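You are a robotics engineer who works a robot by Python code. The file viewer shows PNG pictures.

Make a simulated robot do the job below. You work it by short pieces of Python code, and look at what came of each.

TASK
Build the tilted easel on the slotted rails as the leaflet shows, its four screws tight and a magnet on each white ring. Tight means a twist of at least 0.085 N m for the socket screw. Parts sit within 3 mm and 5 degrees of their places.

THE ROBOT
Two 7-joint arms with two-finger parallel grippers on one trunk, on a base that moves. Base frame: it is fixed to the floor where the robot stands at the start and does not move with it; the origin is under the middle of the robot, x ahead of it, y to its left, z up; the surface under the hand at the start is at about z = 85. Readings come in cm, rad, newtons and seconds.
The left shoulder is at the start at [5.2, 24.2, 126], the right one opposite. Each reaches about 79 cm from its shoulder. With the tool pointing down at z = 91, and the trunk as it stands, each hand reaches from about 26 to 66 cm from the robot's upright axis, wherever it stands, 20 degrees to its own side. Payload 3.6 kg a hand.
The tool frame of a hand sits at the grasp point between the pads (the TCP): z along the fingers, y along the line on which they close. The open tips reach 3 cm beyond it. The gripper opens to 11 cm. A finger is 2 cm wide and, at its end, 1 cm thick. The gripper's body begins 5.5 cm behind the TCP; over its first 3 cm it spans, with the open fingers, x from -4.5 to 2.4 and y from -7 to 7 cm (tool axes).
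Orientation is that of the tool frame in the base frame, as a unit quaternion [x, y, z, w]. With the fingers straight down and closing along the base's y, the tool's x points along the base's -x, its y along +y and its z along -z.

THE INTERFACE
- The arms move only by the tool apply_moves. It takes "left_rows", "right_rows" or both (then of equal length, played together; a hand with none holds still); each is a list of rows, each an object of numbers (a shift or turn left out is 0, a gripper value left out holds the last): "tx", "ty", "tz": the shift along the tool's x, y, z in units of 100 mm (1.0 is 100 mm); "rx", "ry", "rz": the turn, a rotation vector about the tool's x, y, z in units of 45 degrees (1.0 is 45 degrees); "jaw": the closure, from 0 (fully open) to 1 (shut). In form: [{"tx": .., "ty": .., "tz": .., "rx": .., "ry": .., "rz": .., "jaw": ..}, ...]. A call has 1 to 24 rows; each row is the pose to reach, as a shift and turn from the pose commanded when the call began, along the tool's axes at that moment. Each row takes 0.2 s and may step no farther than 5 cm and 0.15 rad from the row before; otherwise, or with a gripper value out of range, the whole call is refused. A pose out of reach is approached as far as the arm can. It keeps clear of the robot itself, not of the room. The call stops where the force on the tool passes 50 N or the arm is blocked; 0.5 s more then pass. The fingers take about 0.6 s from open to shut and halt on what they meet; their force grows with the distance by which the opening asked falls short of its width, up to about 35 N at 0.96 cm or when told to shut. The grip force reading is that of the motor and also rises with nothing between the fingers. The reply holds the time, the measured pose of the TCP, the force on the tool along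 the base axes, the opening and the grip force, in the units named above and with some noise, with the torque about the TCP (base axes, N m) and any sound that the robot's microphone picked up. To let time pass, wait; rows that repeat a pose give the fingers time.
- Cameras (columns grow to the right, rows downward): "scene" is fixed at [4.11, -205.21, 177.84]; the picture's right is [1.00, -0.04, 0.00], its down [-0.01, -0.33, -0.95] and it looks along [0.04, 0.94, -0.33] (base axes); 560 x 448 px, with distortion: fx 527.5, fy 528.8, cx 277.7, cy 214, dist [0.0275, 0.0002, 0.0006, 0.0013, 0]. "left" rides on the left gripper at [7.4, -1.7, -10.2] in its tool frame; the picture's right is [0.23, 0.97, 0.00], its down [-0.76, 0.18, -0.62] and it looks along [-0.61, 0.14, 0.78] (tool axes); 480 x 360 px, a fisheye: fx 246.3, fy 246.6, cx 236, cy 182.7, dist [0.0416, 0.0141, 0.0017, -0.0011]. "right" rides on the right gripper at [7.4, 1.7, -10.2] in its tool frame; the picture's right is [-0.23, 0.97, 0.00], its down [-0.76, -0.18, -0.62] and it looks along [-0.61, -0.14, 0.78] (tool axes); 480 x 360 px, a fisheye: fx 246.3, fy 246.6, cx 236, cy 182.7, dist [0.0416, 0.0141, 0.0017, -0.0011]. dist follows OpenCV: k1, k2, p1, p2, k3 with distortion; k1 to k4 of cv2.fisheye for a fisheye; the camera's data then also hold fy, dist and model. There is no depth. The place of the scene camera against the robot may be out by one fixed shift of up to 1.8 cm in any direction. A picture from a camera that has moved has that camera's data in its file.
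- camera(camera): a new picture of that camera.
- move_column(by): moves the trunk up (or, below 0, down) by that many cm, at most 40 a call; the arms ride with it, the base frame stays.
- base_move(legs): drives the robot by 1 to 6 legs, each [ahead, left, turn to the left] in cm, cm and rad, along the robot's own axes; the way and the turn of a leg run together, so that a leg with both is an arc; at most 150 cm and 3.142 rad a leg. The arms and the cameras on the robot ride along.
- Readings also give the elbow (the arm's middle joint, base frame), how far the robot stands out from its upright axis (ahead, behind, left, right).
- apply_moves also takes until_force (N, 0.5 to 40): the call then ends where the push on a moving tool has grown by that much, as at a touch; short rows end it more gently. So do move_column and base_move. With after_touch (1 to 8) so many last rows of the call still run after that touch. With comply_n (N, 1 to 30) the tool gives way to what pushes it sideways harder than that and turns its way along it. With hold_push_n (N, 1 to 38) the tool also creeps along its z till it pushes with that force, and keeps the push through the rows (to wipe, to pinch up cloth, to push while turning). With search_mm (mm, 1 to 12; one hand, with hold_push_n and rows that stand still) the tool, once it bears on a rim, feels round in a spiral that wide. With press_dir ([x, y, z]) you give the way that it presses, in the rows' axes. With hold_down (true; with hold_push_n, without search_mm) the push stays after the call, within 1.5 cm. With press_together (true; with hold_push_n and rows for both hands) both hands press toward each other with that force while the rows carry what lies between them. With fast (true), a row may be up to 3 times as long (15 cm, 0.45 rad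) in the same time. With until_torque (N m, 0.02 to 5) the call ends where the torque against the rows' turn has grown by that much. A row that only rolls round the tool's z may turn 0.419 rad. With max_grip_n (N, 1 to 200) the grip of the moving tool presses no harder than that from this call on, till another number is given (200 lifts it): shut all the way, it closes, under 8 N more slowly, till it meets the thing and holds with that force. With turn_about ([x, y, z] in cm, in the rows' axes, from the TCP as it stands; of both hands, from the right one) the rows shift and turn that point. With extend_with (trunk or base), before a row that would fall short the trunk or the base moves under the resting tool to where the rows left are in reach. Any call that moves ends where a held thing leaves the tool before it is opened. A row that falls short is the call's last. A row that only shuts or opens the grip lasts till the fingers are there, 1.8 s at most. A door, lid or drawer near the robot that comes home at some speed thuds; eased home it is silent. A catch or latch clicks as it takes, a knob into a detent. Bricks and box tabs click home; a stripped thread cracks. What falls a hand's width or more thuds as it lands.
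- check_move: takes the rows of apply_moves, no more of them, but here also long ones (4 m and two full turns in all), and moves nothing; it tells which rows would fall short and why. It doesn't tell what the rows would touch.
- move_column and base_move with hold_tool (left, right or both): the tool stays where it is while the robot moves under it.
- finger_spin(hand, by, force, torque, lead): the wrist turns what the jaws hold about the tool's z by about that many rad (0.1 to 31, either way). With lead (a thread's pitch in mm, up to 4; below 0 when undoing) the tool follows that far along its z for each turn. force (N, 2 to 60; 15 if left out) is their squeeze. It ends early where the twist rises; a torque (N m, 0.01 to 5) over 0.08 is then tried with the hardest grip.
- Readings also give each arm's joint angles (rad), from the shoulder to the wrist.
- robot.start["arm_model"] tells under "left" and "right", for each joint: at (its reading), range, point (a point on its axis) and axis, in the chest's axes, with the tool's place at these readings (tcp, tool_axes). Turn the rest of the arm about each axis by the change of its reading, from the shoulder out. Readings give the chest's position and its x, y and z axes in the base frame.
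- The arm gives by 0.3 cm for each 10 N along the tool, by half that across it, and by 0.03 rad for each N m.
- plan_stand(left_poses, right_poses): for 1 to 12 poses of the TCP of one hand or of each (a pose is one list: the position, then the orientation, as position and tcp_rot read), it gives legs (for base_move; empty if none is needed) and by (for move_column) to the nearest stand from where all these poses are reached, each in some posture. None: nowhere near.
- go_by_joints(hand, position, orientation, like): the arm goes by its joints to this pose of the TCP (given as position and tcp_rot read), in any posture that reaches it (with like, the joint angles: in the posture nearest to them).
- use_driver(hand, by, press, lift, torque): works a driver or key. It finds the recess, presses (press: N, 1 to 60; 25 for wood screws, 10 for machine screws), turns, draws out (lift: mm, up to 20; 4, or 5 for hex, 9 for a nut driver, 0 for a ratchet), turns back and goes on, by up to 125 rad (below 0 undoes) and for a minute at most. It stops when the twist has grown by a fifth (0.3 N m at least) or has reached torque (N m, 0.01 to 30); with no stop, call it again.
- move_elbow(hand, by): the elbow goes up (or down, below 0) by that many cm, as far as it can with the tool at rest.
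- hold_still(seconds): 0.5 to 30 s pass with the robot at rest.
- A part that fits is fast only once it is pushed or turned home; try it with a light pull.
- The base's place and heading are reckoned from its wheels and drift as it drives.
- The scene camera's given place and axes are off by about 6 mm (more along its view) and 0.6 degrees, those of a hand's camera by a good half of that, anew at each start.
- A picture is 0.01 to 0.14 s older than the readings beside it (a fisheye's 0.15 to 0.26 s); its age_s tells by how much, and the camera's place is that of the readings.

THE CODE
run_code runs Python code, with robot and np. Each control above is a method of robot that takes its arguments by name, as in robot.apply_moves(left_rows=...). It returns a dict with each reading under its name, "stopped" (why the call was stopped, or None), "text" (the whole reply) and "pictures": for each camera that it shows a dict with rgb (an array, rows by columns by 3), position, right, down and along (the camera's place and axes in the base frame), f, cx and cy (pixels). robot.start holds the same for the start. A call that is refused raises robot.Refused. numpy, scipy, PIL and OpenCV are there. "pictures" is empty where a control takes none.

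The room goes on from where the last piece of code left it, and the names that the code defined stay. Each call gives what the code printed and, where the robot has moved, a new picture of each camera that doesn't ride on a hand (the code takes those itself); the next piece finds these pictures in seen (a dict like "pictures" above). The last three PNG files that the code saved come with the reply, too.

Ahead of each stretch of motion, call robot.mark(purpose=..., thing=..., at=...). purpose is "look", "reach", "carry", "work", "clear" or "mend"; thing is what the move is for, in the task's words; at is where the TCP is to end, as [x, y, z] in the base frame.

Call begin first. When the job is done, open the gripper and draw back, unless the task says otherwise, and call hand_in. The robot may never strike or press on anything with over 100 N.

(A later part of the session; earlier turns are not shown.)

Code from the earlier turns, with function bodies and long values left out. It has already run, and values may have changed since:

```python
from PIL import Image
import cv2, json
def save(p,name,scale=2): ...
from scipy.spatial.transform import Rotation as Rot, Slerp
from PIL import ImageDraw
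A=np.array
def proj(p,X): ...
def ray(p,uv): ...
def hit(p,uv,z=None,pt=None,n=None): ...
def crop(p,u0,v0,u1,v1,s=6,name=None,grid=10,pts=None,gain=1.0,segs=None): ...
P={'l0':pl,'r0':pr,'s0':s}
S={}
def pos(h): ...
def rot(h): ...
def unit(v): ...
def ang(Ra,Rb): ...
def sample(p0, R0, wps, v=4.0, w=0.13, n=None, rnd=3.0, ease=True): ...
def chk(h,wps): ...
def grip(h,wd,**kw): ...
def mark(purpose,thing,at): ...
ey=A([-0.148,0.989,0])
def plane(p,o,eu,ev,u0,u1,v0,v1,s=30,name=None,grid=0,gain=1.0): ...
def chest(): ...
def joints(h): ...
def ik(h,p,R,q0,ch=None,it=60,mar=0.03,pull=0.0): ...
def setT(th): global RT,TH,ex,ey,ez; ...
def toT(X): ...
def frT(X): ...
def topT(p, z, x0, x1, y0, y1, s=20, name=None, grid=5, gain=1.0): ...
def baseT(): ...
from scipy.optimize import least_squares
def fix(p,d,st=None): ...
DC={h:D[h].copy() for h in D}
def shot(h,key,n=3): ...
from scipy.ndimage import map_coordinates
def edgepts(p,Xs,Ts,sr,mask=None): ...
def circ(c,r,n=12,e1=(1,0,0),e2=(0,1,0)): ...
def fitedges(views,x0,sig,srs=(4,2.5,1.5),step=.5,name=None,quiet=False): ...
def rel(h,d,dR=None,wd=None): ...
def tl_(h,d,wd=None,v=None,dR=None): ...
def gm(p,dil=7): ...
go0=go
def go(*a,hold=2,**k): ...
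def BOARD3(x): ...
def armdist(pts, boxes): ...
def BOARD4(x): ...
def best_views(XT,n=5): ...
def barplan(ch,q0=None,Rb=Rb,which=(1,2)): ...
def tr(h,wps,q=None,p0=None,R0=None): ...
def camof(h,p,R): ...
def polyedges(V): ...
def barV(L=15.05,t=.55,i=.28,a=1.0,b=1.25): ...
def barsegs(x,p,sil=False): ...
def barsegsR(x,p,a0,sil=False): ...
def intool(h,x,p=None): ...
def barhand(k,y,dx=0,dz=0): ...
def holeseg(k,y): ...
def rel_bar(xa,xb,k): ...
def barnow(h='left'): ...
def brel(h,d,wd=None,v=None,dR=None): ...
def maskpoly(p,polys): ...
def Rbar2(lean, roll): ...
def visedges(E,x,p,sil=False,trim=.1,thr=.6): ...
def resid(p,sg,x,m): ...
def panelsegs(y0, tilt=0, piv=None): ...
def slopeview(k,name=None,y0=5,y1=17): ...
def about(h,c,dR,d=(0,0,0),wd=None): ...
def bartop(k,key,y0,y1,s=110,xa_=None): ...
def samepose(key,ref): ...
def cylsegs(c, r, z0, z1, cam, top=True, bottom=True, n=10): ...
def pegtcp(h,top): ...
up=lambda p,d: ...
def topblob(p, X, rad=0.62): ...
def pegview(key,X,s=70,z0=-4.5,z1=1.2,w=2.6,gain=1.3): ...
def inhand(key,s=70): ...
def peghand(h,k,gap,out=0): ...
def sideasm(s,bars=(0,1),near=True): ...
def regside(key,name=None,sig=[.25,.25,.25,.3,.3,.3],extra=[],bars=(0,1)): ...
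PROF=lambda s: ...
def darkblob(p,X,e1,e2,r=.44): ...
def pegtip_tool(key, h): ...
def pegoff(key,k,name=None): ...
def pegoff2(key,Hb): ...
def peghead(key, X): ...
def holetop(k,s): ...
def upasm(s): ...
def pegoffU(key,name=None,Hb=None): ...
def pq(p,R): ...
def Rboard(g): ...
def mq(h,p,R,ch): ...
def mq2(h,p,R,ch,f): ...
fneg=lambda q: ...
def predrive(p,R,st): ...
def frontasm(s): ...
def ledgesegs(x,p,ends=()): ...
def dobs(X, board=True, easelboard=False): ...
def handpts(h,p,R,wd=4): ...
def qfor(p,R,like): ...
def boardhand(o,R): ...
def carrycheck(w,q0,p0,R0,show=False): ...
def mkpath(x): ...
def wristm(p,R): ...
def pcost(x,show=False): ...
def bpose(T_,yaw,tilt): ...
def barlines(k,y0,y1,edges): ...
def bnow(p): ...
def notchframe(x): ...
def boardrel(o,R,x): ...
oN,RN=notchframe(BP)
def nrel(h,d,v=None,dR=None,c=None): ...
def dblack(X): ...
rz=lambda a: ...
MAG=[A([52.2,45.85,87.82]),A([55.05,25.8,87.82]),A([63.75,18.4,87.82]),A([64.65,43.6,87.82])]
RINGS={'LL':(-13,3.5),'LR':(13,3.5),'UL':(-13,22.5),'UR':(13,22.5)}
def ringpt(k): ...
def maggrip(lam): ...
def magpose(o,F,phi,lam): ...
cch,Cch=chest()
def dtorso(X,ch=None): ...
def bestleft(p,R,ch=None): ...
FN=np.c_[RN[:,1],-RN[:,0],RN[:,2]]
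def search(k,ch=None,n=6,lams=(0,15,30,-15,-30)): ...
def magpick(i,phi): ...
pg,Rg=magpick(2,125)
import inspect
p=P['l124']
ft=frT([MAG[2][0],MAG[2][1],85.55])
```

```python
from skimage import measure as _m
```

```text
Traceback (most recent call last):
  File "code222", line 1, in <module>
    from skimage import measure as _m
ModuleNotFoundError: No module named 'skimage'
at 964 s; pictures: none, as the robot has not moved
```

```python
def redcontour(p,uv0,mask=None,th=.5):
    im=p['rgb'].astype(np.float32);u0,v0=int(uv0[0]),int(uv0[1]);r=45
    a,b,c,d=max(0,u0-r),min(480,u0+r),max(0,v0-r),min(360,v0+r);s=6
    sub=cv2.resize(im[c:d,a:b],None,fx=s,fy=s,interpolation=cv2.INTER_CUBIC)
    red=sub[...,0]-.5*(sub[...,1]+sub[...,2])
    m=(red>25).astype(np.uint8);n,lab,st,ce=cv2.connectedComponentsWithStats(m)
    k=1+np.argmin([np.hypot(*(ce[i]-[(u0-a)*s,(v0-c)*s]))+(1e3 if st[i,4]<600 else 0) for i in range(1,n)])
    cs=max(cv2.findContours((lab==k).astype(np.uint8),cv2.RETR_EXTERNAL,cv2.CHAIN_APPROX_NONE)[0],key=len)[:,0].astype(float)
    from scipy.ndimage import gaussian_filter1d as g1
    cs=g1(cs,5,axis=0,mode='wrap');t=np.roll(cs,-4,0)-np.roll(cs,4,0);t/=np.linalg.norm(t,axis=1)[:,None];nn=np.c_[-t[:,1],t[:,0]]
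    cs,nn=cs[::5],nn[::5];dd=np.arange(-14,14.1,1.)
    pp=cs[:,None]+nn[:,None]*dd[None,:,None];v=map_coordinates(red,[pp[...,1],pp[...,0]],order=1,mode='nearest')
    g=np.abs(v[:,4:]-v[:,:-4])**3;off=(g*dd[2:-2]).sum(1)/g.sum(1)
    q=(cs+nn*off[:,None]+.5)/s-.5+[a,c]
    if mask is not None: q=q[mask[np.clip(q[:,1].round().astype(int),0,359),np.clip(q[:,0].round().astype(int),0,479)]==0]
    return q
PZ=A([0,.3,.6,.9,1.1,2.05,2.3]);PR=A([.8,.8,.74,.56,.53,.675,.58])
def magres(p,q,o,R,pr=None,pz=None):
    pr=PR if pr is None else pr;pz=PZ if pz is None else pz
    r=ray(p,q)@R;c=(p['position']-o)@R;h=np.unique(np.r_[np.linspace(0,pz[-1],47),pz]);t=(h[None]-c[2])/r[:,2:3]
    xy=c[:2]+t[...,None]*r[:,None,:2];return (np.linalg.norm(xy,axis=2)-np.interp(h,pz,pr)).min(1)
def magfit(p,o0,R0,sig=(1,1,.01,.001,.001),mask=None,name=None,q=None):
    q=redcontour(p,proj(p,o0+R0[:,2]*1.2),mask) if q is None else q;sig=A(sig,float)
    pose=lambda d:(o0+R0@(d[:3]*sig[:3]),R0@Rot.from_rotvec(np.radians(np.r_[d[3:]*sig[3:],0])).as_matrix())
    def f(d):
        r=magres(p,q,*pose(d));return np.r_[np.sign(r)*.04*np.sqrt(np.log1p((r/.04)**2))/.03,d*2]
    so=least_squares(f,np.zeros(5),diff_step=1e-3,x_scale=1);o,R=pose(so.x);r=magres(p,q,o,R)
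    print('mag d',np.round(so.x*sig,2),'n',len(q),'med %.3f mean %.3f'%(np.median(np.abs(r)),r.mean()))
    if name:
        u0,v0=(q.min(0)-10).astype(int);u1,v1=(q.max(0)+10).astype(int);u0=max(u0,0);v0=max(v0,0);s=10
        sg=sum([circ(o+R[:,2]*z,rr*np.cos(np.pi/24),24,R[:,0],R[:,1]) for z,rr in[(0,PR[0]),(PZ[-2],PR[-2]),(PZ[-1],PR[-1])]],[])
        im=crop(p,u0,v0,u1,v1,s,grid=0,gain=1.3,segs=sg);d=ImageDraw.Draw(im)
        for a in q: x,y=(a[0]-u0+.5)*s,(a[1]-v0+.5)*s;d.ellipse([x-1,y-1,x+1,y+1],fill=(255,255,0))
        im.save(name)
    return o,R,q
o,R,q=magfit(P['l124'],ft,RT,name='c.png');print(toT(o))
o2,R2,q=magfit(P['l124'],ft,RT,sig=(1,1,1,.001,.001));print(toT(o2))
```

```text
mag d [-0.15 -0.4  -0.   -0.   -0.  ] n 117 med 0.026 mean -0.010
[63.603 17.997 85.547]
mag d [-0.02 -0.55 -0.19 -0.   -0.  ] n 117 med 0.018 mean 0.007
[63.732 17.851 85.362]
at 964 s; pictures: c.png
```

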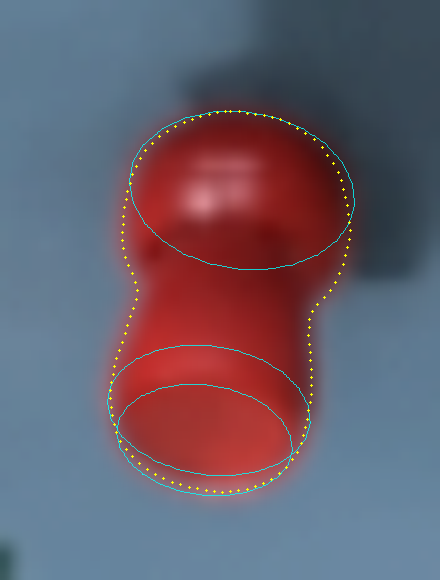

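```python
MAG[2]=toT(o)
pg,Rg=magpick(2,125)
print('FN',np.round(RT.T@FN,3),'RN',np.round(RT.T@RN,3))
p=P['r124']
sg=sum([circ(ringpt(k),1.275*np.cos(np.pi/24),24,RN[:,0],RN[:,1]) for k in RINGS],[])
crop(p,60,0,240,130,6,'c.png',grid=0,gain=1.3,segs=sg)
for k in RINGS: print(k,toT(ringpt(k)))
for ph in (40,50,60,70):
    pp,Rp=magpose(ringpt('LR'),FN,ph,-30);print(ph,toT(pp),bestleft(pp,Rp), dobs(handpts('left',pp,Rp,2.5),board=False),dblack(handpts('left',pp,Rp,2.5)))
```

```text
FN [[ 0.707  0.014 -0.707]
 [-0.01   1.     0.01 ]
 [ 0.707  0.     0.707]] RN [[-0.014  0.707 -0.707]
 [-1.    -0.01   0.01 ]
 [ 0.     0.707  0.707]]
LL [43.799  1.424 96.179]
LR [ 43.445 -24.574  96.179]
UL [ 57.232   1.241 109.614]
UR [ 56.878 -24.757 109.614]
40 [ 41.291 -23.84   99.53 ] (np.float64(0.31831429934646455), array([ 1.325, -0.083, -1.603,  1.65 ,  1.297, -1.634, -0.212])) (np.float64(1.7691080780996087), 'ledge') 0.8874166975080158
50 [ 41.198 -23.704  99.434] (np.float64(0.3403569665939555), array([ 1.433, -0.061, -1.738,  1.715,  1.205, -1.463,  0.028])) (np.float64(1.6618804147200334), 'ledge') 0.8874166975080233
60 [ 41.088 -23.592  99.323] (np.float64(0.23383392205725473), array([ 1.663, -0.116, -1.978,  1.768,  1.101, -1.222,  0.398])) (np.float64(1.6118206280616247), 'ledge') 0.8874166975080251
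70 [ 40.967 -23.51   99.201] (np.float64(0.10469337155383918), array([ 1.642, -0.112, -2.004,  1.808,  0.97 , -1.27 ,  0.664])) (np.float64(1.465021330316504), 'ledge') 0.887416697508018
at 964 s; pictures: c.png
```

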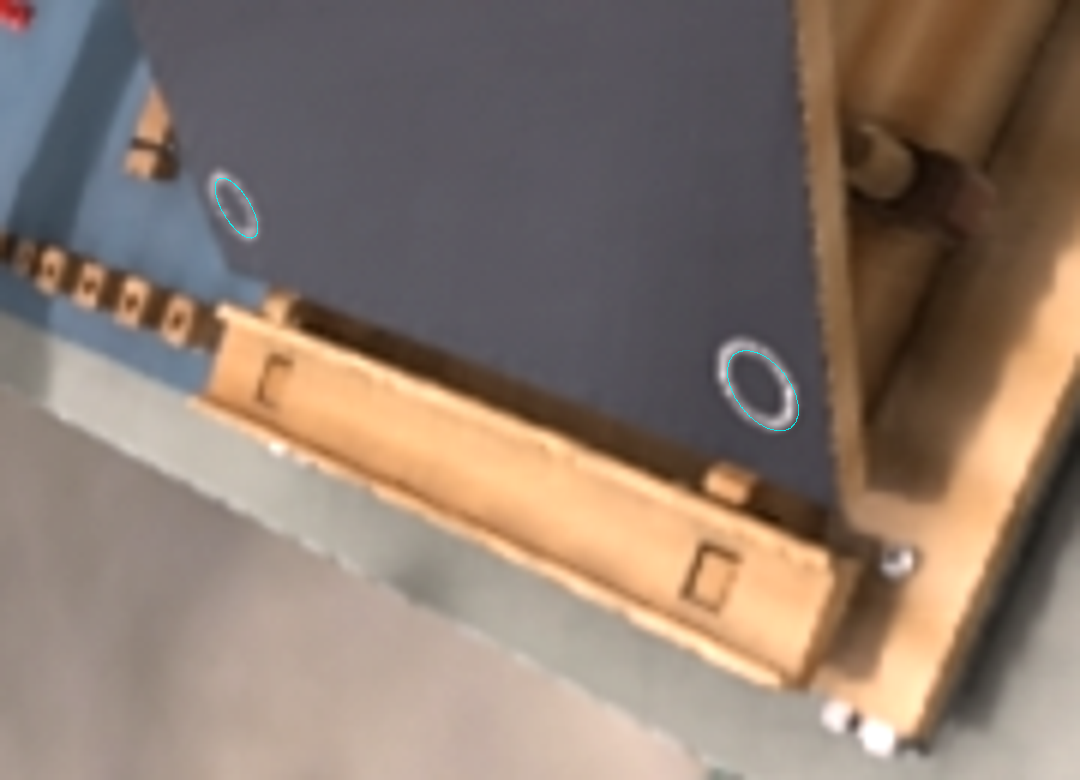

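```python
def pathcheck(wps,p0=None,R0=None,q=None,wd=1.4,every=2,magt=True):
    h='left';p0=pos(h) if p0 is None else p0;R0=rot(h) if R0 is None else R0;q=joints(h) if q is None else q
    rng=A(robot.start['arm_model'][h]['range']);t,Rm=maggrip(-30);fo=-Rm.T@t
    sm=sample(p0,R0,wps,v=3,w=.1,ease=False)
    for i,(p,R,_) in enumerate(sm):
        q,e,ea,pts=ik(h,p,R,q,it=25)
        if i%every and i<len(sm)-1: continue
        X=handpts(h,p,R,wd)
        if magt: X=np.r_[X,[p+R@fo]]
        fa=np.r_[np.linspace(pts[3],pts[5],6)];d,k=dobs(X,board=False)
        print(i,np.round(toT(p),1),'e%.1f m%.2f'%(e,min((q-rng[:,0]).min(),(rng[:,1]-q).min())),np.round(q,1),'%s %.1f blk %.1f tors %.1f | arm blk %.1f tors %.1f'%(k,d,dblack(X),dtorso(X),dblack(fa),dtorso(fa)))
    return q
nz=RN[:,2]
pp,Rp=magpose(ringpt('LR'),FN,50,-30)
def slerpR(a,b,t): return a@Rot.from_rotvec(Rot.from_matrix(a.T@b).as_rotvec()*t).as_matrix()
print(np.degrees(ang(Rg,Rp)))
W=[(pg+[0,0,4],Rg,None,2.5),(frT([50,15,103]),slerpR(Rg,Rp,.35),None),(frT([41,2,106.5]),slerpR(Rg,Rp,.7),None),(pp+nz*6+ey*5,Rp,None),(pp+nz*1.5,Rp,None,2)]
pathcheck(W,pg,Rg)
```

```text
86.37504669607543
0 [63.  18.9 91.9] e0.0 m0.88 [ 0.6  0.5 -0.2  1.4  1.4 -1.7 -0.2] table 2.4 blk 14.1 tors 31.5 | arm blk 22.7 tors 18.0
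2 [59.7 17.9 95.9] e0.0 m0.87 [ 0.5  0.5 -0.2  1.6  1.5 -1.8 -0.1] table 6.4 blk 11.6 tors 27.8 | arm blk 22.0 tors 18.9
4 [55.  16.5 99.3] e0.0 m0.60 [ 0.5  0.6 -0.2  1.9  1.6 -1.9 -0.1] table 9.8 blk 9.9 tors 21.8 | arm blk 22.4 tors 19.9
6 [ 50.3  15.1 102.8] e0.0 m0.36 [ 0.4  0.7 -0.2  2.2  1.7 -2.  -0. ] bar1 10.6 blk 8.7 tors 16.1 | arm blk 24.4 tors 19.6
8 [ 46.9  10.5 104.2] e0.0 m0.20 [ 0.5  0.7 -0.4  2.3  1.6 -2.1  0. ] panel1 8.1 blk 4.5 tors 10.2 | arm blk 23.9 tors 16.1
10 [ 43.6   5.7 105.5] e0.0 m0.09 [ 0.6  0.6 -0.6  2.4  1.6 -2.2  0.1] panel1 6.0 blk 3.2 tors 4.6 | arm blk 24.6 tors 11.0
12 [ 40.7   0.6 106.3] e0.0 m0.05 [ 0.7  0.5 -0.8  2.5  1.6 -2.3  0.2] torso 6.3 blk 5.5 tors -0.3 | arm blk 25.0 tors 6.3
14 [ 39.6  -5.2 105.5] e0.0 m0.13 [ 0.8  0.3 -0.9  2.4  1.5 -2.4  0.2] torso 2.9 blk 5.7 tors -3.1 | arm blk 21.9 tors 3.9
16 [ 38.5 -11.  104.7] e0.0 m0.26 [ 0.8  0.2 -1.1  2.3  1.4 -2.4  0.1] torso 0.7 blk 5.8 tors -4.4 | arm blk 19.0 tors 2.7
18 [ 37.3 -16.8 103.9] e0.0 m0.40 [ 0.8  0.  -1.2  2.1  1.2 -2.3  0. ] torso -0.1 blk 6.0 tors -3.8 | arm blk 17.0 tors 2.5
20 [ 38.3 -20.7 102.4] e0.0 m0.33 [ 0.8 -0.1 -1.2  1.9  1.1 -2.2 -0.1] torso 1.9 blk 4.2 tors -0.9 | arm blk 16.0 tors 3.7
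22 [ 40.1 -23.7 100.5] e0.0 m0.28 [ 0.9 -0.1 -1.2  1.8  1.  -2.  -0.2] panel-1 2.9 blk 1.5 tors 2.5 | arm blk 15.7 tors 5.0
at 964 s; pictures: none, as the robot has not moved
```

```python
print(toT(cch),np.round(RT.T@Cch,2),baseT())
print({k:(np.round(v,2) if not isinstance(v,(str,dict,type(None))) else v) for k,v in S.items() if k not in('pictures','text')})
shot('scene','s125');crop(P['s125'],230,130,480,330,5,'c.png',grid=0)
```

```text
[ 12.932  -0.913 126.9  ] [[ 0.99  0.09  0.08]
 [-0.09  1.   -0.01]
 [-0.08  0.    1.  ]] [ 4.047 -4.084 -6.541]
{'stopped': None, 'time_s': np.float64(963.7), 'left_position': array([58.49, 30.18, 92.93]), 'left_tcp_rot': array([ 0.37,  0.89, -0.1 ,  0.24]), 'left_wrist_force': array([-0.2,  0.4, -0.2]), 'left_torque': array([ 0.01, -0.02,  0.02]), 'left_grip_width': np.float64(2.85), 'left_grasp_force': np.float64(0.0), 'left_joint angles': array([ 0.6 ,  0.5 , -0.2 ,  1.42,  1.44, -1.75, -0.18]), 'left_elbow': array([ 23.43,  36.66, 104.11]), 'right_position': array([ 45.77, -39.01, 118.59]), 'right_tcp_rot': array([ 0.89,  0.35,  0.19, -0.22]), 'right_wrist_force': array([ 0.2,  0.4, -0.4]), 'right_torque': array([-0.02,  0.02,  0.01]), 'right_grip_width': np.float64(3.18), 'right_grasp_force': np.float64(0.1), 'right_joint angles': array([ 0.76,  1.57, -0.42,  1.92, -1.57,  1.68, -0.83]), 'right_elbow': array([ 15.57, -57.75, 127.16]), 'trunk travel left (down, up)': array([-38.2,  38.1]), 'robot x, y, heading': array([ 4.68, -3.34,  0.06]), 'stands out': array([59.5, 30.9, 45.4, 61.4]), 'chest position': array([  7.72,  -2.98, 126.85]), 'chest axes': array([[ 0.99,  0.06, -0.08],
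       [-0.06,  1.  ,  0.  ],
       [ 0.08,  0.  ,  1.  ]]), 'arm_model': {'left': {'at': [1.627, 1.21911, -1.19834, 1.84516, 2.59914, -2.44573, 1.58249], 'range': [[-1.15192, 2.96706], [-0.40143, 2.56563], [-2.56563, 2.56563], [0.03491, 2.51327], [-2.86234, 2.86234], [-2.86234, 2.86234], [-3.00197, 3.00197]], 'point': [[1.94, 17.34, 0.03], [1.94, 24.15, 0.03], [5.15, 32.93, 0.21], [15.15, 52.5, 1.84], [23.49, 49.69, 5.84], [37.74, 38.66, 13.52], [38.23, 38.66, 8.04]], 'axis': [[0.0, -1.0, -0.0002], [-0.0567, -0.0002, 0.9984], [-0.3439, -0.9388, -0.0197], [0.3938, -0.1251, -0.9106], [-0.7274, 0.5632, -0.392], [-0.9071, 0.0093, 0.4208], [-0.0894, 0.0001, 0.996]], 'slides': [False, False, False, False, False, False, False], 'tcp': [39.44, 38.66, -5.41], 'tool_axes': [[-0.996, -0.001, -0.0894], [-0.001, 1.0, -0.0002], [0.0894, -0.0001, -0.996]]}, 'right': {'at': [2.04064, 0.14783, -1.72805, 1.39557, -1.78041, 1.87483, -2.52741], 'range': [[-1.15192, 2.96706], [-0.40143, 2.56563], [-2.56563, 2.56563], [0.03491, 2.51327], [-2.86234, 2.86234], [-2.86234, 2.86234], [-3.00197, 3.00197]], 'point': [[1.94, -17.39, 0.02], [1.94, -24.19, 0.02], [10.19, -25.57, 4.21], [30.03, -25.94, 13.79], [35.7, -18.24, 15.17], [42.58, 0.1, 15.28], [43.06, 0.1, 9.8]], 'axis': [[0.0, -1.0, -0.0002], [0.4532, 0.0002, -0.8914], [0.8817, -0.1474, 0.4483], [-0.4271, 0.1547, 0.8909], [0.3513, 0.9362, 0.0059], [-0.453, 0.7076, -0.5423], [0.0888, 0.0003, -0.9961]], 'slides': [False, False, False, False, False, False, False], 'tcp': [44.26, 0.11, -3.64], 'tool_axes': [[-0.9961, -0.0004, -0.0888], [-0.0004, 1.0, 0.0003], [0.0888, 0.0003, -0.9961]]}}, "right joints allow a turn about the tool's z of": array([ 3.84, -2.09]), 'left_mean force': array([0.4 , 0.17, 0.17]), 'right_mean force': array([-0.1 ,  0.36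, -0.26]), "left joints allow a turn about the tool's z of": array([ 2.79, -4.89]), 'stopped in row 12 (left hand)': "the force on the tool changed by as much as was asked; the commanded pose now lies on the row's line, as far along as the tool got", 'fingers rolled': np.float64(20.0), 'strokes': np.int64(8), 'stopped in row 8 (left hand)': "the force on the tool changed by as much as was asked; the commanded pose now lies on the row's line, as far along as the tool got", 'stopped in row 5 (left hand)': "the force on the tool changed by as much as was asked; the commanded pose now lies on the row's line, as far along as the tool got", 'stopped in row 2 (left hand)': "the force on the tool changed by as much as was asked; the commanded pose now lies on the row's line, as far along as the tool got", 'turned': np.float64(0.0), 'stopped in row 3 (right hand)': 'the torque grew by the amount asked; the commanded pose is now the measured one', 'stopped in row 6 (right hand)': 'the torque grew by the amount asked; the commanded pose is now the measured one', 'stopped in row 24 (right hand)': 'the torque grew by the amount asked; the commanded pose is now the measured one', 'stopped in row 9 (right hand)': 'the torque grew by the amount asked; the commanded pose is now the measured one', 'stopped in row 4 (left hand)': "the force on the tool changed by as much as was asked; the commanded pose now lies on the row's line, as far along as the tool got", 'stopped in row 7 (right hand)': "the force on the tool changed by as much as was asked; the commanded pose now lies on the row's line, as far along as the tool got", 'stopped in row 12 (right hand)': "the force on the tool changed by as much as was asked; the commanded pose now lies on the row's line, as far along as the tool got",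 'stopped in row 11 (left hand)': "the force on the tool changed by as much as was asked; the commanded pose now lies on the row's line, as far along as the tool got", 'stopped in row 11 (right hand)': "the force on the tool changed by as much as was asked; the commanded pose now lies on the row's line, as far along as the tool got", 'stopped in row 9 (left hand)': "the force on the tool changed by as much as was asked; the commanded pose now lies on the row's line, as far along as the tool got"}
at 964 s; pictures: c.png
```

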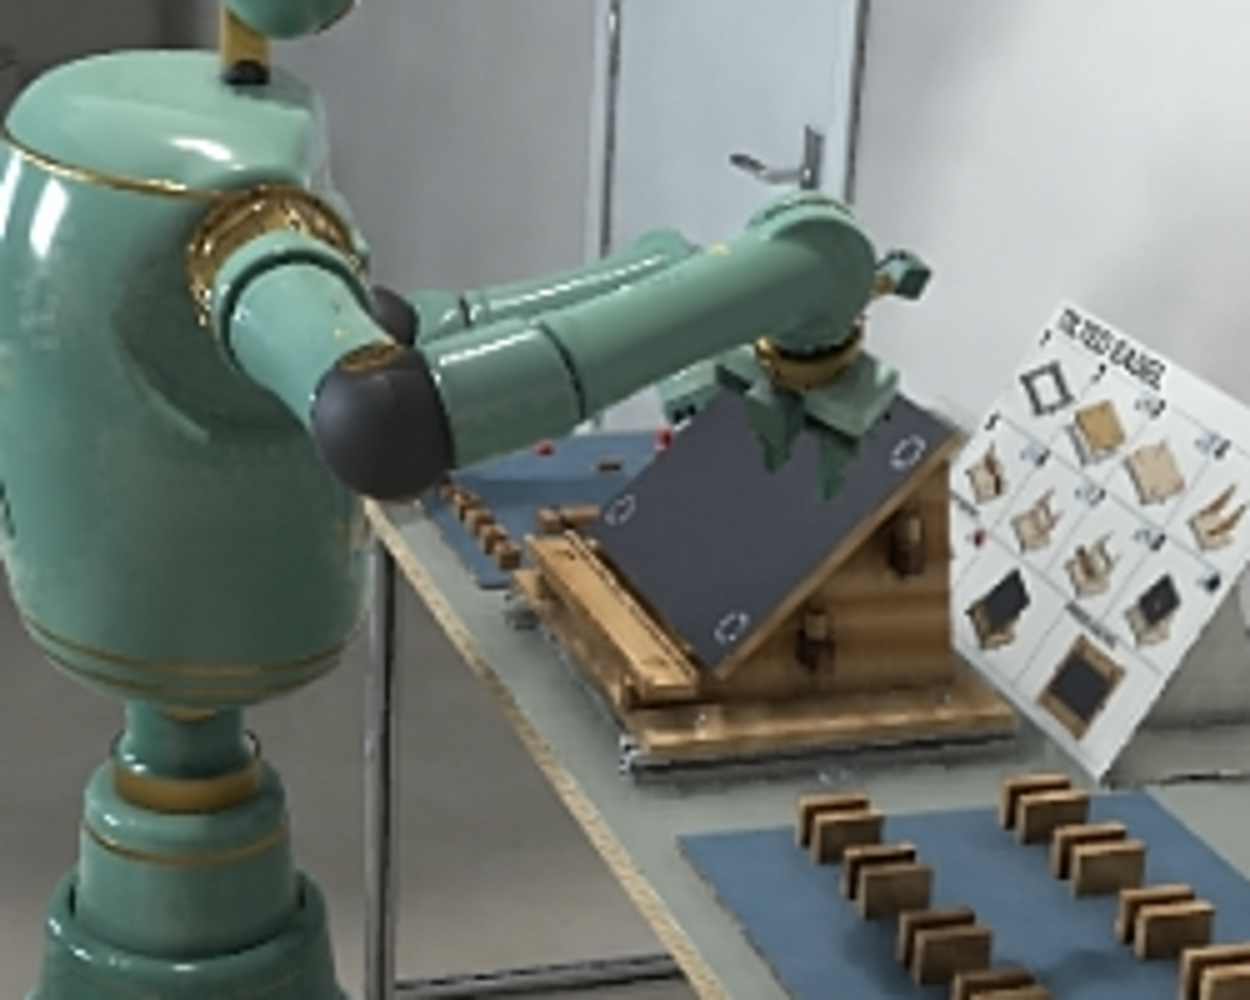

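```python
cch,Cch=chest();print(toT(cch))
W=[(pg+[0,0,4],Rg,None,2.5),(frT([52,14,104]),slerpR(Rg,Rp,.3),None),(frT([44,2,109]),slerpR(Rg,Rp,.6),None),(pp+nz*6+ey*5+RN[:,1]*2,Rp,None),(pp+nz*1.5,Rp,None,2)]
pathcheck(W,pg,Rg)
print(bestleft(pp,Rp))
r=chk('left',[(pg,Rg,None)]+W)
```

```text
[  7.104  -4.244 126.85 ]
0 [63.  18.9 91.9] e0.0 m0.88 [ 0.6  0.5 -0.2  1.4  1.4 -1.7 -0.2] table 2.4 blk 14.1 tors 38.0 | arm blk 22.7 tors 23.7
2 [60.1 17.6 96.2] e0.0 m0.89 [ 0.6  0.5 -0.2  1.6  1.5 -1.8 -0.1] table 6.7 blk 11.3 tors 34.6 | arm blk 21.7 tors 24.3
4 [ 56.1  15.8 100.1] e0.0 m0.63 [ 0.5  0.6 -0.2  1.9  1.6 -1.9 -0. ] bar1 10.1 blk 9.2 tors 29.1 | arm blk 21.7 tors 25.2
6 [ 52.  14. 104.] e0.0 m0.41 [ 0.5  0.7 -0.3  2.1  1.7 -2.   0.1] bar1 9.2 blk 7.5 tors 23.6 | arm blk 23.4 tors 25.9
8 [ 48.9   9.3 106. ] e0.0 m0.27 [ 0.6  0.7 -0.4  2.2  1.7 -2.1  0.2] bar1 6.8 blk 3.4 tors 18.1 | arm blk 23.1 tors 23.6
10 [ 45.8   4.6 107.9] e0.0 m0.17 [ 0.7  0.6 -0.6  2.3  1.7 -2.2  0.3] panel1 5.6 blk 3.2 tors 12.7 | arm blk 24.3 tors 19.1
12 [ 43.3  -0.5 108.5] e0.0 m0.15 [ 0.8  0.5 -0.8  2.4  1.7 -2.3  0.3] panel1 6.5 blk 5.3 tors 8.3 | arm blk 24.1 tors 14.9
14 [ 41.8  -6.1 107.5] e0.0 m0.21 [ 0.9  0.3 -0.9  2.3  1.6 -2.4  0.3] torso 4.9 blk 5.5 tors 5.3 | arm blk 21.3 tors 12.2
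16 [ 40.3 -11.7 106.4] e0.0 m0.32 [ 0.9  0.1 -1.   2.2  1.4 -2.4  0.2] torso 2.5 blk 5.7 tors 3.1 | arm blk 18.6 tors 10.2
18 [ 38.7 -17.4 105.3] e0.0 m0.39 [ 0.9 -0.  -1.1  2.1  1.3 -2.3  0. ] torso 1.3 blk 6.0 tors 2.1 | arm blk 16.8 tors 9.2
20 [ 39.1 -20.9 103.1] e0.0 m0.33 [ 0.9 -0.1 -1.2  1.9  1.1 -2.2 -0.1] torso 2.7 blk 4.1 tors 3.6 | arm blk 16.0 tors 10.1
22 [ 40.1 -23.7 100.5] e0.0 m0.28 [ 0.9 -0.1 -1.2  1.8  1.  -2.  -0.2] panel-1 2.9 blk 1.5 tors 5.9 | arm blk 15.7 tors 10.9
(np.float64(0.35439094541359456), array([ 1.307, -0.047, -1.625,  1.715,  1.172, -1.582, -0.031]))
left 13 rows: every row is in reach
at 964 s; pictures: scene
```

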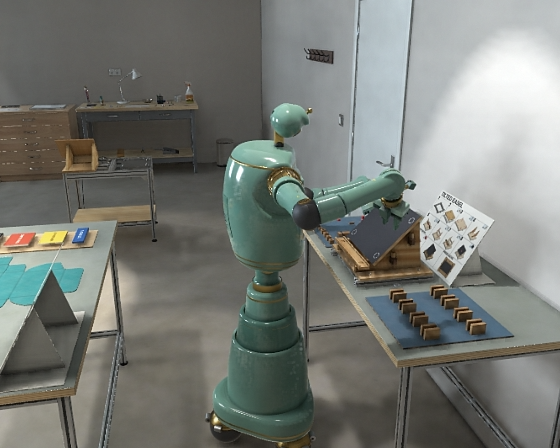

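```python
mark('reach','magnet',pg)
go(left=[(pg,Rg,None)],v=1.6,hold=3,until_force=6)
shot('left','l125');o,R,q=magfit(P['l125'],frT(MAG[2]),RT,mask=gm(P['l125'],2),name='c.png')
print(toT(o),'in tool',np.round(rot('left').T@(o+[0,0,2.05]-pos('left')),2))
crop(P['l125'],170,90,310,200,7,'c2.png',grid=0,gain=1.3)
```

```text
t=966.0 stop=None
 l T[62.99 19.   89.44] z=[ 0.29  -0.406 -0.867] y=[0.816 0.578 0.002] F=[0.6 0.3 0.1] M=[0.01 0.01 0.01] w=2.85 g=0.1 q=[ 0.57  0.44 -0.19  1.34  1.35 -1.66 -0.27] 
  err left [ 0.02  0.1  -0.01] 0.4 deg
mag d [ 0.11  0.12 -0.   -0.    0.  ] n 145 med 0.017 mean -0.009
[63.717 18.116 85.542] in tool [-0.06  0.08  2.17]
at 966 s; pictures: scene, c.png, c2.png
```

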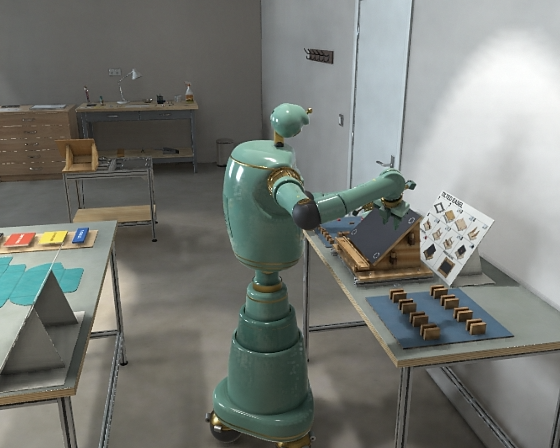

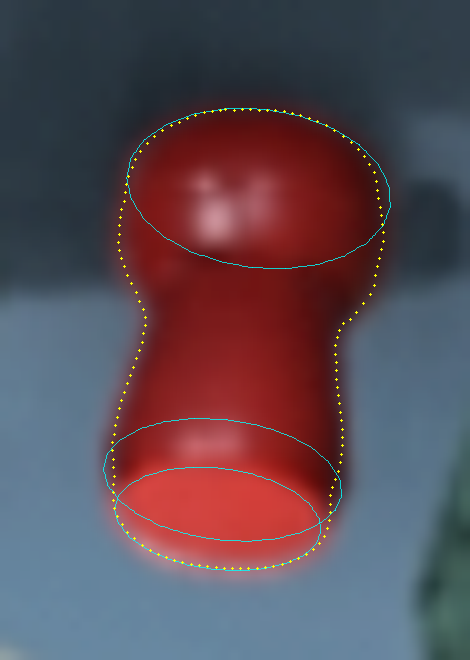

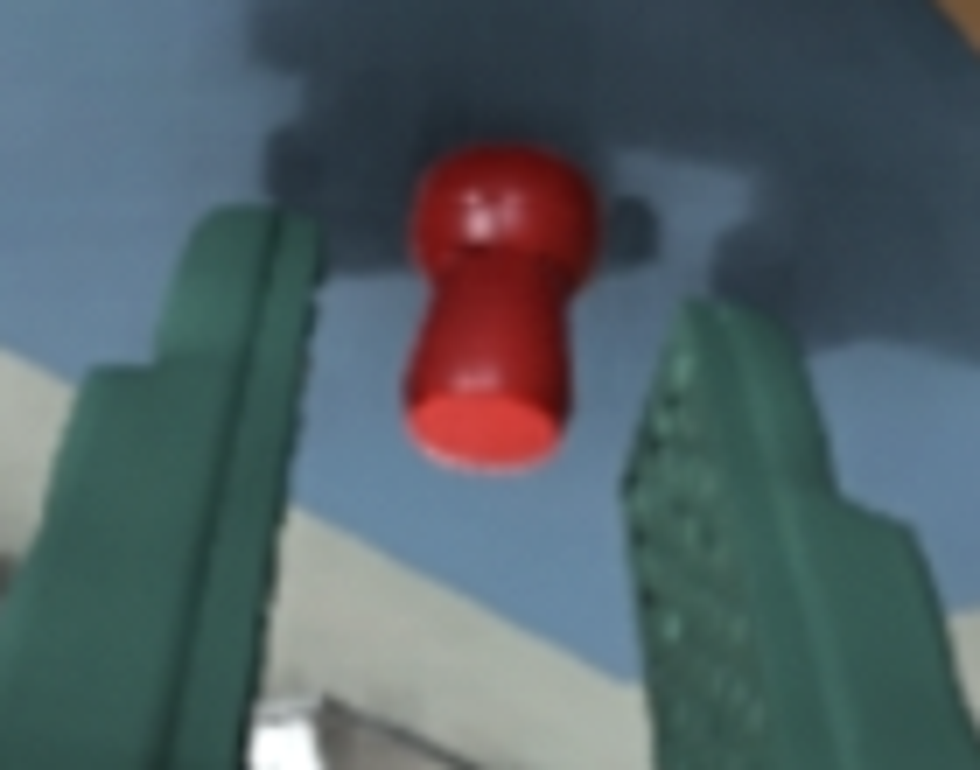

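```python
o_before=o.copy()
grip('left',0,max_grip_n=20)
shot('left','l126');o,R,q=magfit(P['l126'],o_before,RT,sig=(.5,.5,.01,5,5),mask=gm(P['l126'],2),name='c.png')
print(toT(o),'foot in tool',np.round(rot('left').T@(o-pos('left')),2),np.round(rot('left').T@R[:,2],3))
crop(P['l126'],170,90,310,200,7,'c2.png',grid=0,gain=1.3)
```

```text
t=967.4 stop=None
 l T[62.91 19.06 89.37] z=[ 0.29  -0.411 -0.864] y=[ 0.816  0.577 -0.   ] F=[ 0.5 -0.3  0.2] M=[ 0.01  0.01 -0.01] w=1.25 g=19.2 q=[ 0.57  0.44 -0.19  1.34  1.35 -1.65 -0.28] 
mag d [ 0.06 -0.24 -0.   -2.    0.64] n 129 med 0.017 mean -0.030
[63.78  17.873 85.542] foot in tool [0.65 0.03 4.05] [-0.483  0.029 -0.875]
at 967 s; pictures: scene, c.png, c2.png
```

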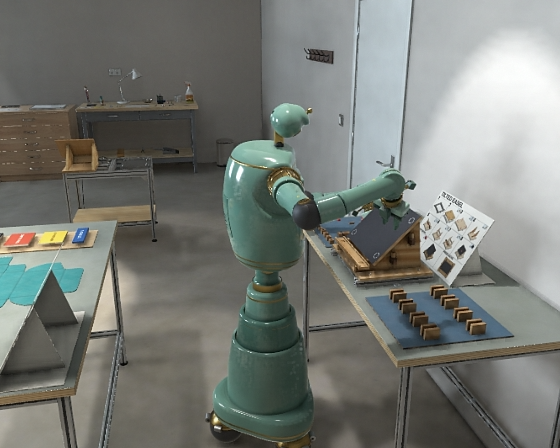

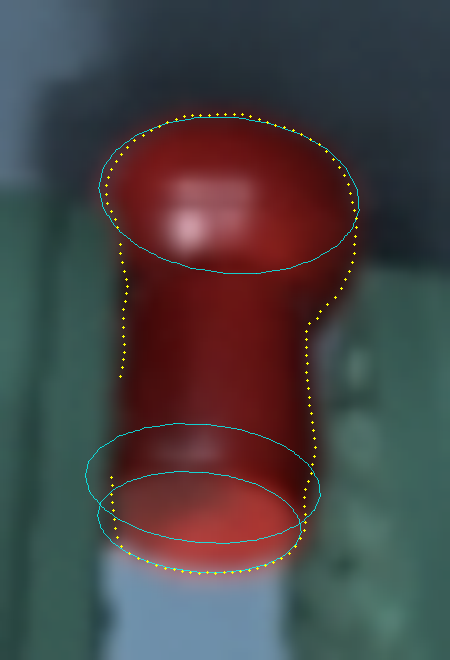

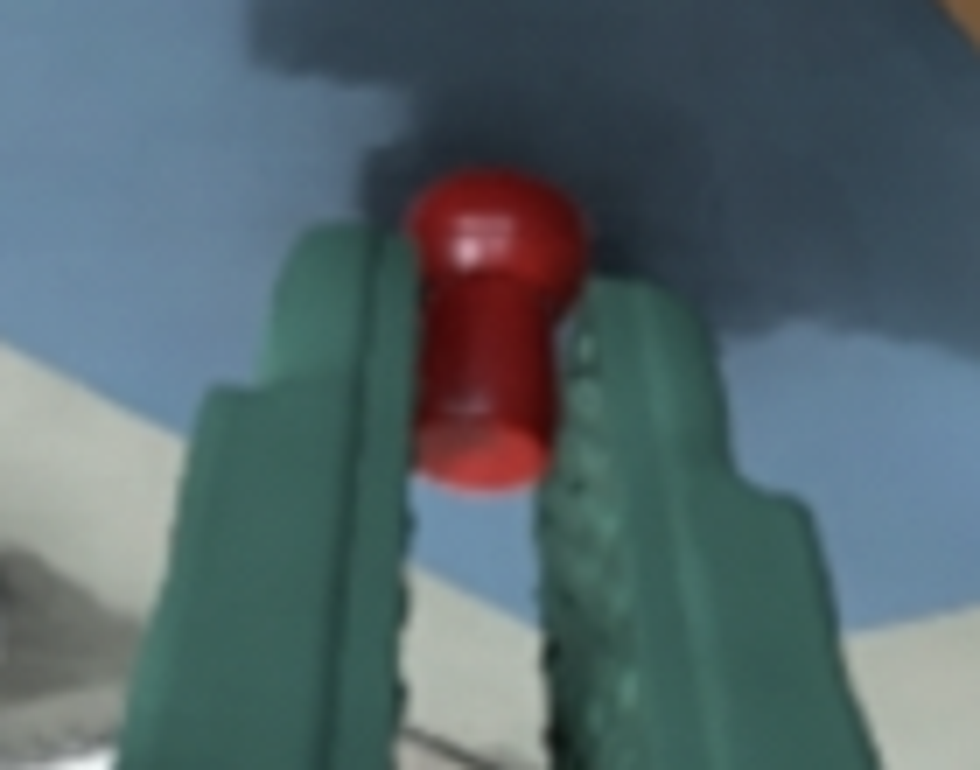

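```python
FT=rot('left').T@(o-pos('left'));FT=A([.8,0.02,4.0])
def overring(k,phi,h):
    p,R=magpose(ringpt(k),FN,phi,-30);return ringpt(k)+nz*h-R@FT,R
ph,Rp=overring('LR',50,1.2)
W=[(pg+[0,0,4],Rg,None,2.5),(frT([54,14,105]),slerpR(Rg,Rp,.25),None),(frT([47.5,2,112]),slerpR(Rg,Rp,.5),None),(ph+nz*3.5+ey*4+RN[:,1]*4,slerpR(Rg,Rp,.93),None),(ph,Rp,None,2)]
pathcheck(W,every=3)
```

```text
0 [62.9 19.  91.8] e0.0 m0.86 [ 0.6  0.5 -0.2  1.4  1.4 -1.7 -0.2] table 2.3 blk 14.2 tors 38.0 | arm blk 22.8 tors 23.4
3 [59.1 16.8 98.4] e0.0 m0.80 [ 0.6  0.5 -0.2  1.7  1.5 -1.9 -0. ] table 8.9 blk 10.2 tors 33.0 | arm blk 21.5 tors 24.5
6 [ 54.1  14.1 104.9] e0.0 m0.50 [ 0.6  0.6 -0.3  2.   1.7 -2.1  0.1] bar1 8.8 blk 7.6 tors 25.8 | arm blk 22.9 tors 26.3
9 [ 50.4   7.4 108.9] e0.0 m0.33 [ 0.8  0.6 -0.5  2.2  1.8 -2.2  0.3] panel1 5.6 blk 2.0 tors 18.6 | arm blk 22.9 tors 24.3
12 [ 47.    0.4 111.5] e0.0 m0.27 [ 0.9  0.5 -0.7  2.2  1.8 -2.3  0.4] panel1 6.1 blk 4.9 tors 12.2 | arm blk 24.2 tors 18.7
15 [ 44.5  -7.5 109.2] e0.0 m0.33 [ 0.9  0.3 -0.9  2.2  1.6 -2.4  0.3] torso 7.5 blk 4.8 tors 7.9 | arm blk 20.3 tors 14.8
18 [ 42.1 -15.5 106.8] e0.0 m0.44 [ 0.9  0.  -1.   2.   1.4 -2.3  0.1] torso 4.6 blk 4.7 tors 5.3 | arm blk 17.1 tors 12.3
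21 [ 40.7 -21.2 103.4] e0.0 m0.32 [ 0.9 -0.1 -1.2  1.9  1.1 -2.1 -0.1] torso 4.4 blk 3.2 tors 5.3 | arm blk 15.9 tors 11.3
23 [ 40.5 -23.5 100.3] e0.0 m0.29 [ 0.9 -0.1 -1.2  1.8  1.  -2.  -0.2] panel-1 2.5 blk 1.2 tors 6.1 | arm blk 15.7 tors 11.2
at 967 s; pictures: none, as the robot has not moved
```

```python
W=[(pg+[0,0,4],Rg,None,2.5),(frT([52.5,14.5,107]),slerpR(Rg,Rp,.25),None),(frT([46.5,2,112.5]),slerpR(Rg,Rp,.5),None),(ph+nz*3.5+ey*4+RN[:,1]*4,slerpR(Rg,Rp,.93),None),(ph,Rp,None,2)]
mark('carry','magnet',ph-nz*1.2)
go(left=W,v=4,hold=3)
shot('left','l127');save(P['l127'],'c.png')
```

```text
t=972.1 stop=None
 l T[ 40.36 -23.44 100.49] z=[ 0.379 -0.386 -0.841] y=[ 0.533 -0.652  0.539] F=[ 1.1  0.9 -0.2] M=[-0.01  0.    0.01] w=1.25 g=18.1 q=[ 0.9  -0.11 -1.26  1.75  1.03 -1.96 -0.23] 
  err left [-0.1   0.08  0.15] 0.2 deg
at 972 s; pictures: scene, c.png
```

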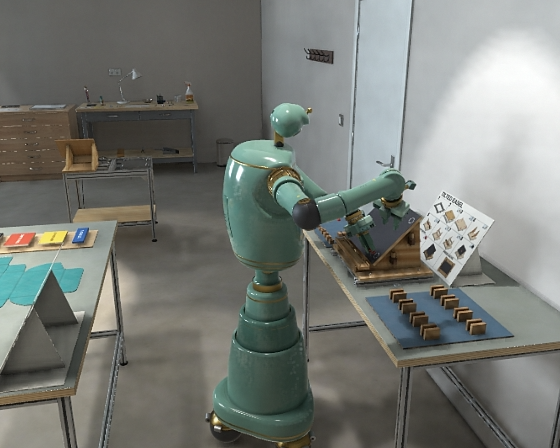

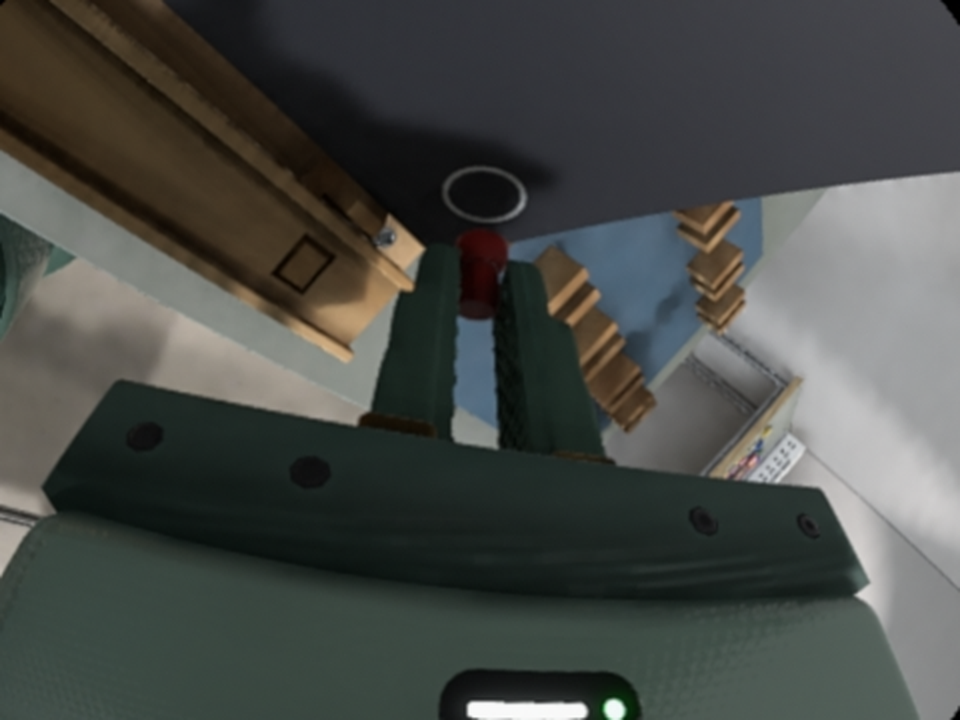

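```python
def ringfit(p,c0,rad=1.275,freez=False,mask=None,name=None,sr=5,ang0=None):
    c=c0.copy();t=np.linspace(0,2*np.pi,72,endpoint=False);E=np.cos(t)[:,None]*RN[:,0]+np.sin(t)[:,None]*RN[:,1];r=rad
    im=p['rgb'].astype(float).min(2)
    for s in(sr,2.5,1.8):
        uv=proj(p,c+r*E);T=np.roll(uv,-1,0)-np.roll(uv,1,0);T/=np.linalg.norm(T,axis=1)[:,None];n=np.c_[-T[:,1],T[:,0]]
        d=np.arange(-s-2,s+2.01,.2);pp=uv[:,None]+n[:,None]*d[None,:,None];v=map_coordinates(im,[pp[...,1],pp[...,0]],order=3,mode='nearest')
        g=v[:,10:-10]-np.maximum(v[:,:-20],v[:,20:]);k=g.argmax(1);i=np.arange(72);ok=(g[i,k]>.35*np.percentile(g[i,k],80))&(k>0)&(k<g.shape[1]-1)
        off=[]
        for j in range(72):
            w=v[j,k[j]:k[j]+21];w=np.maximum(0,w-(w.max()+max(w[0],w[-1]))/2);off.append((w*d[k[j]:k[j]+21]).sum()/(w.sum()+1e-9))
        q=uv+n*A(off)[:,None]
        if mask is not None: ok&=mask[np.clip(q[:,1].round().astype(int),0,359),np.clip(q[:,0].round().astype(int),0,479)]==0
        def un(x): return (c0+RN@A([x[0],x[1],x[2] if freez else 0]),rad if freez else rad+x[2])
        def f(x):
            cc,rr=un(x);return np.linalg.norm(hit(p,q[ok],pt=cc,n=nz)-cc,axis=1)-rr
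        so=least_squares(f,np.zeros(3),loss='soft_l1',f_scale=.03);c,r=un(so.x)
    print('ring d',np.round((c-c0)@RN,2),'r %.3f n %d med %.3f'%(r,ok.sum(),np.median(np.abs(f(so.x)))))
    if name:
        u0,v0=np.maximum(0,(uv.min(0)-12)).astype(int);u1,v1=(uv.max(0)+[12,40]).astype(int);s=12
        im=crop(p,u0,v0,u1,v1,s,grid=0,gain=1.8);dr=ImageDraw.Draw(im)
        for a in q[ok]: x,y=(a[0]-u0+.5)*s,(a[1]-v0+.5)*s;dr.ellipse([x-1,y-1,x+1,y+1],fill=(0,255,0))
        im.save(name)
    return c,r
def inhand(key,name=None):
    p=P[key];t,Rm=maggrip(-30);R0=p['tR']@Rm.T
    o,R,q=magfit(p,p['tp']+p['tR']@FT,R0,sig=(.3,.3,.05,5,5),mask=gm(p,2),name=name)
    print(' foot in tool',np.round(p['tR'].T@(o-p['tp']),2),'axis in N',np.round(R[:,2]@RN,3));return o,R
p=P['l127'];c,r=ringfit(p,hit(p,[242,97],pt=ringpt('LR'),n=nz),name='c.png');c2,_=ringfit(p,c,freez=True)
o,R=inhand('l127','c2.png')
print('ring vs model',np.round((c-ringpt('LR'))@RN,2),np.round((c2-ringpt('LR'))@RN,2));print('foot-ring',np.round((o-c)@RN,2),np.round((o-c2)@RN,2))
shot('right','r127');crop(P['r127'],140,10,230,100,10,'c3.png',grid=10,gain=1.3,pts=[o,c])
```

```text
ring d [ 0.04 -0.05  0.  ] r 1.207 n 72 med 0.007
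ring d [ 0.55 -0.36 -0.59] r 1.275 n 72 med 0.007
mag d [ -0.26  -0.1   -0.   -13.29   2.36] n 113 med 0.062 mean -0.154
 foot in tool [0.58 0.12 4.13] axis in N [-0.177 -0.149  0.973]
ring vs model [-0.62  0.21  0.  ] [-0.07 -0.16 -0.59]
foot-ring [ 0.8  -0.26  1.37] [0.25 0.1  1.96]
at 972 s; pictures: c.png, c2.png, c3.png
```

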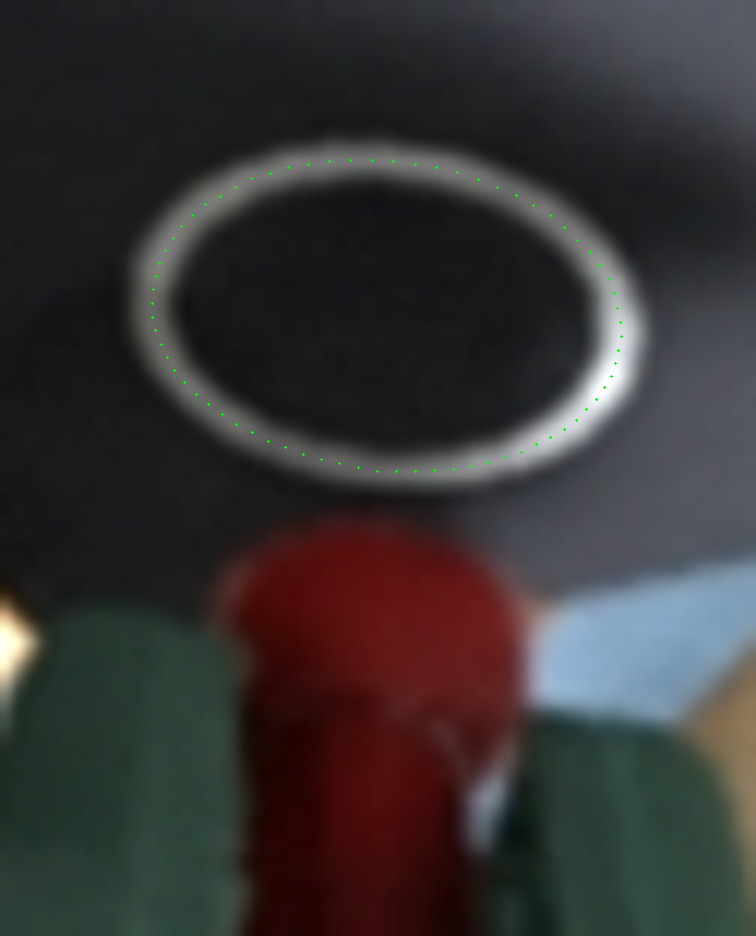

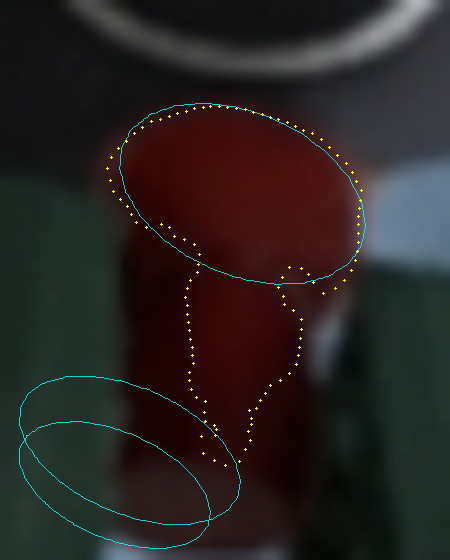

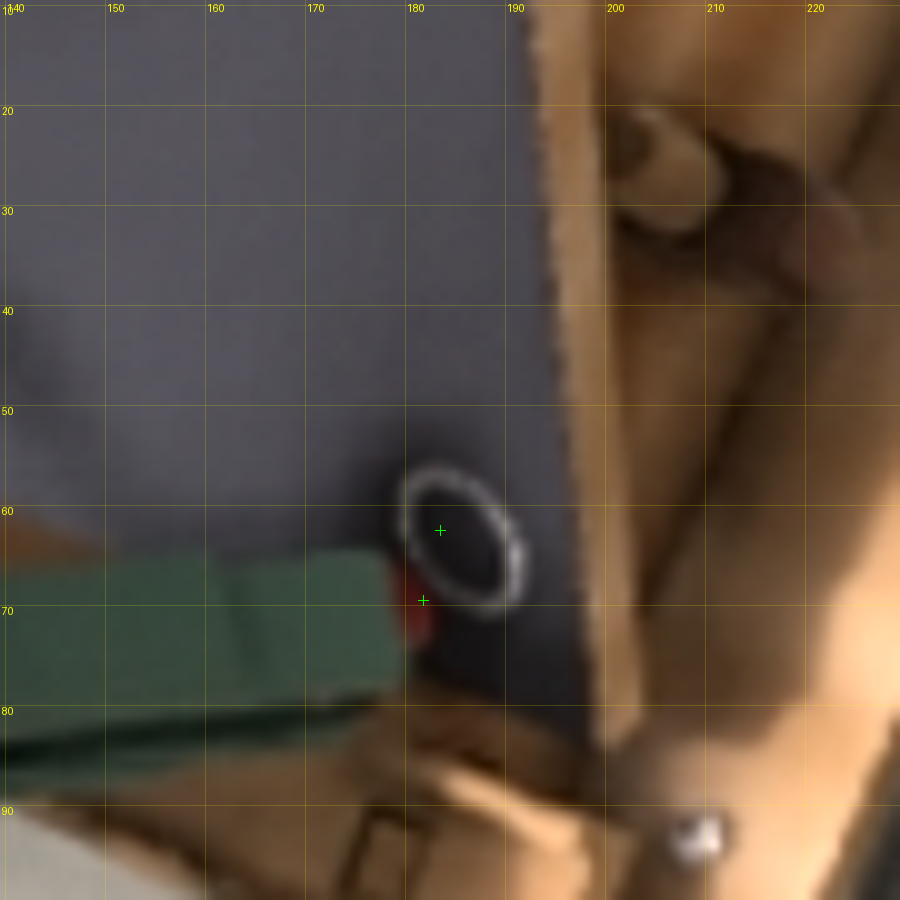

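```python
pr=P['r127'];cr,rr=ringfit(pr,ringpt('LR'),sr=3,mask=gm(pr,2))
def tri2(p1,X1,p2,X2):
    a,b=p1['position'],p2['position'];u,v=unit(X1-a),unit(X2-b);t=np.linalg.lstsq(np.c_[u,-v],b-a,rcond=None)[0];return a+u*t[0],b+v*t[1]
x1,x2=tri2(p,c,pr,cr);print(np.round((x1-ringpt('LR'))@RN,2),np.round((x2-ringpt('LR'))@RN,2), 'radius',r*np.linalg.norm(x1-p['position'])/np.linalg.norm(c-p['position']))
FT=A([.68,.03,4.03]);f=p['tp']+p['tR']@FT
print('foot-ring',np.round((f-x1)@RN,2))
a=crop(P['l126'],215,105,270,170,10,grid=5,gain=1.3);b=crop(P['l127'],215,105,270,170,10,grid=5,gain=2.5,segs=circ(f,.78,24,RN[:,0],RN[:,1]));Wd=Image.new('RGB',(1100,650));Wd.paste(a,(0,0));Wd.paste(b,(550,0));Wd.save('c.png')
```

```text
ring d [-0.2   0.14 -0.  ] r 1.227 n 69 med 0.015
[-0.4   0.06 -0.24] [-0.38 -0.03 -0.18] radius 1.23516426525584
foot-ring [ 0.4  -0.09  1.65]
at 972 s; pictures: c.png
```

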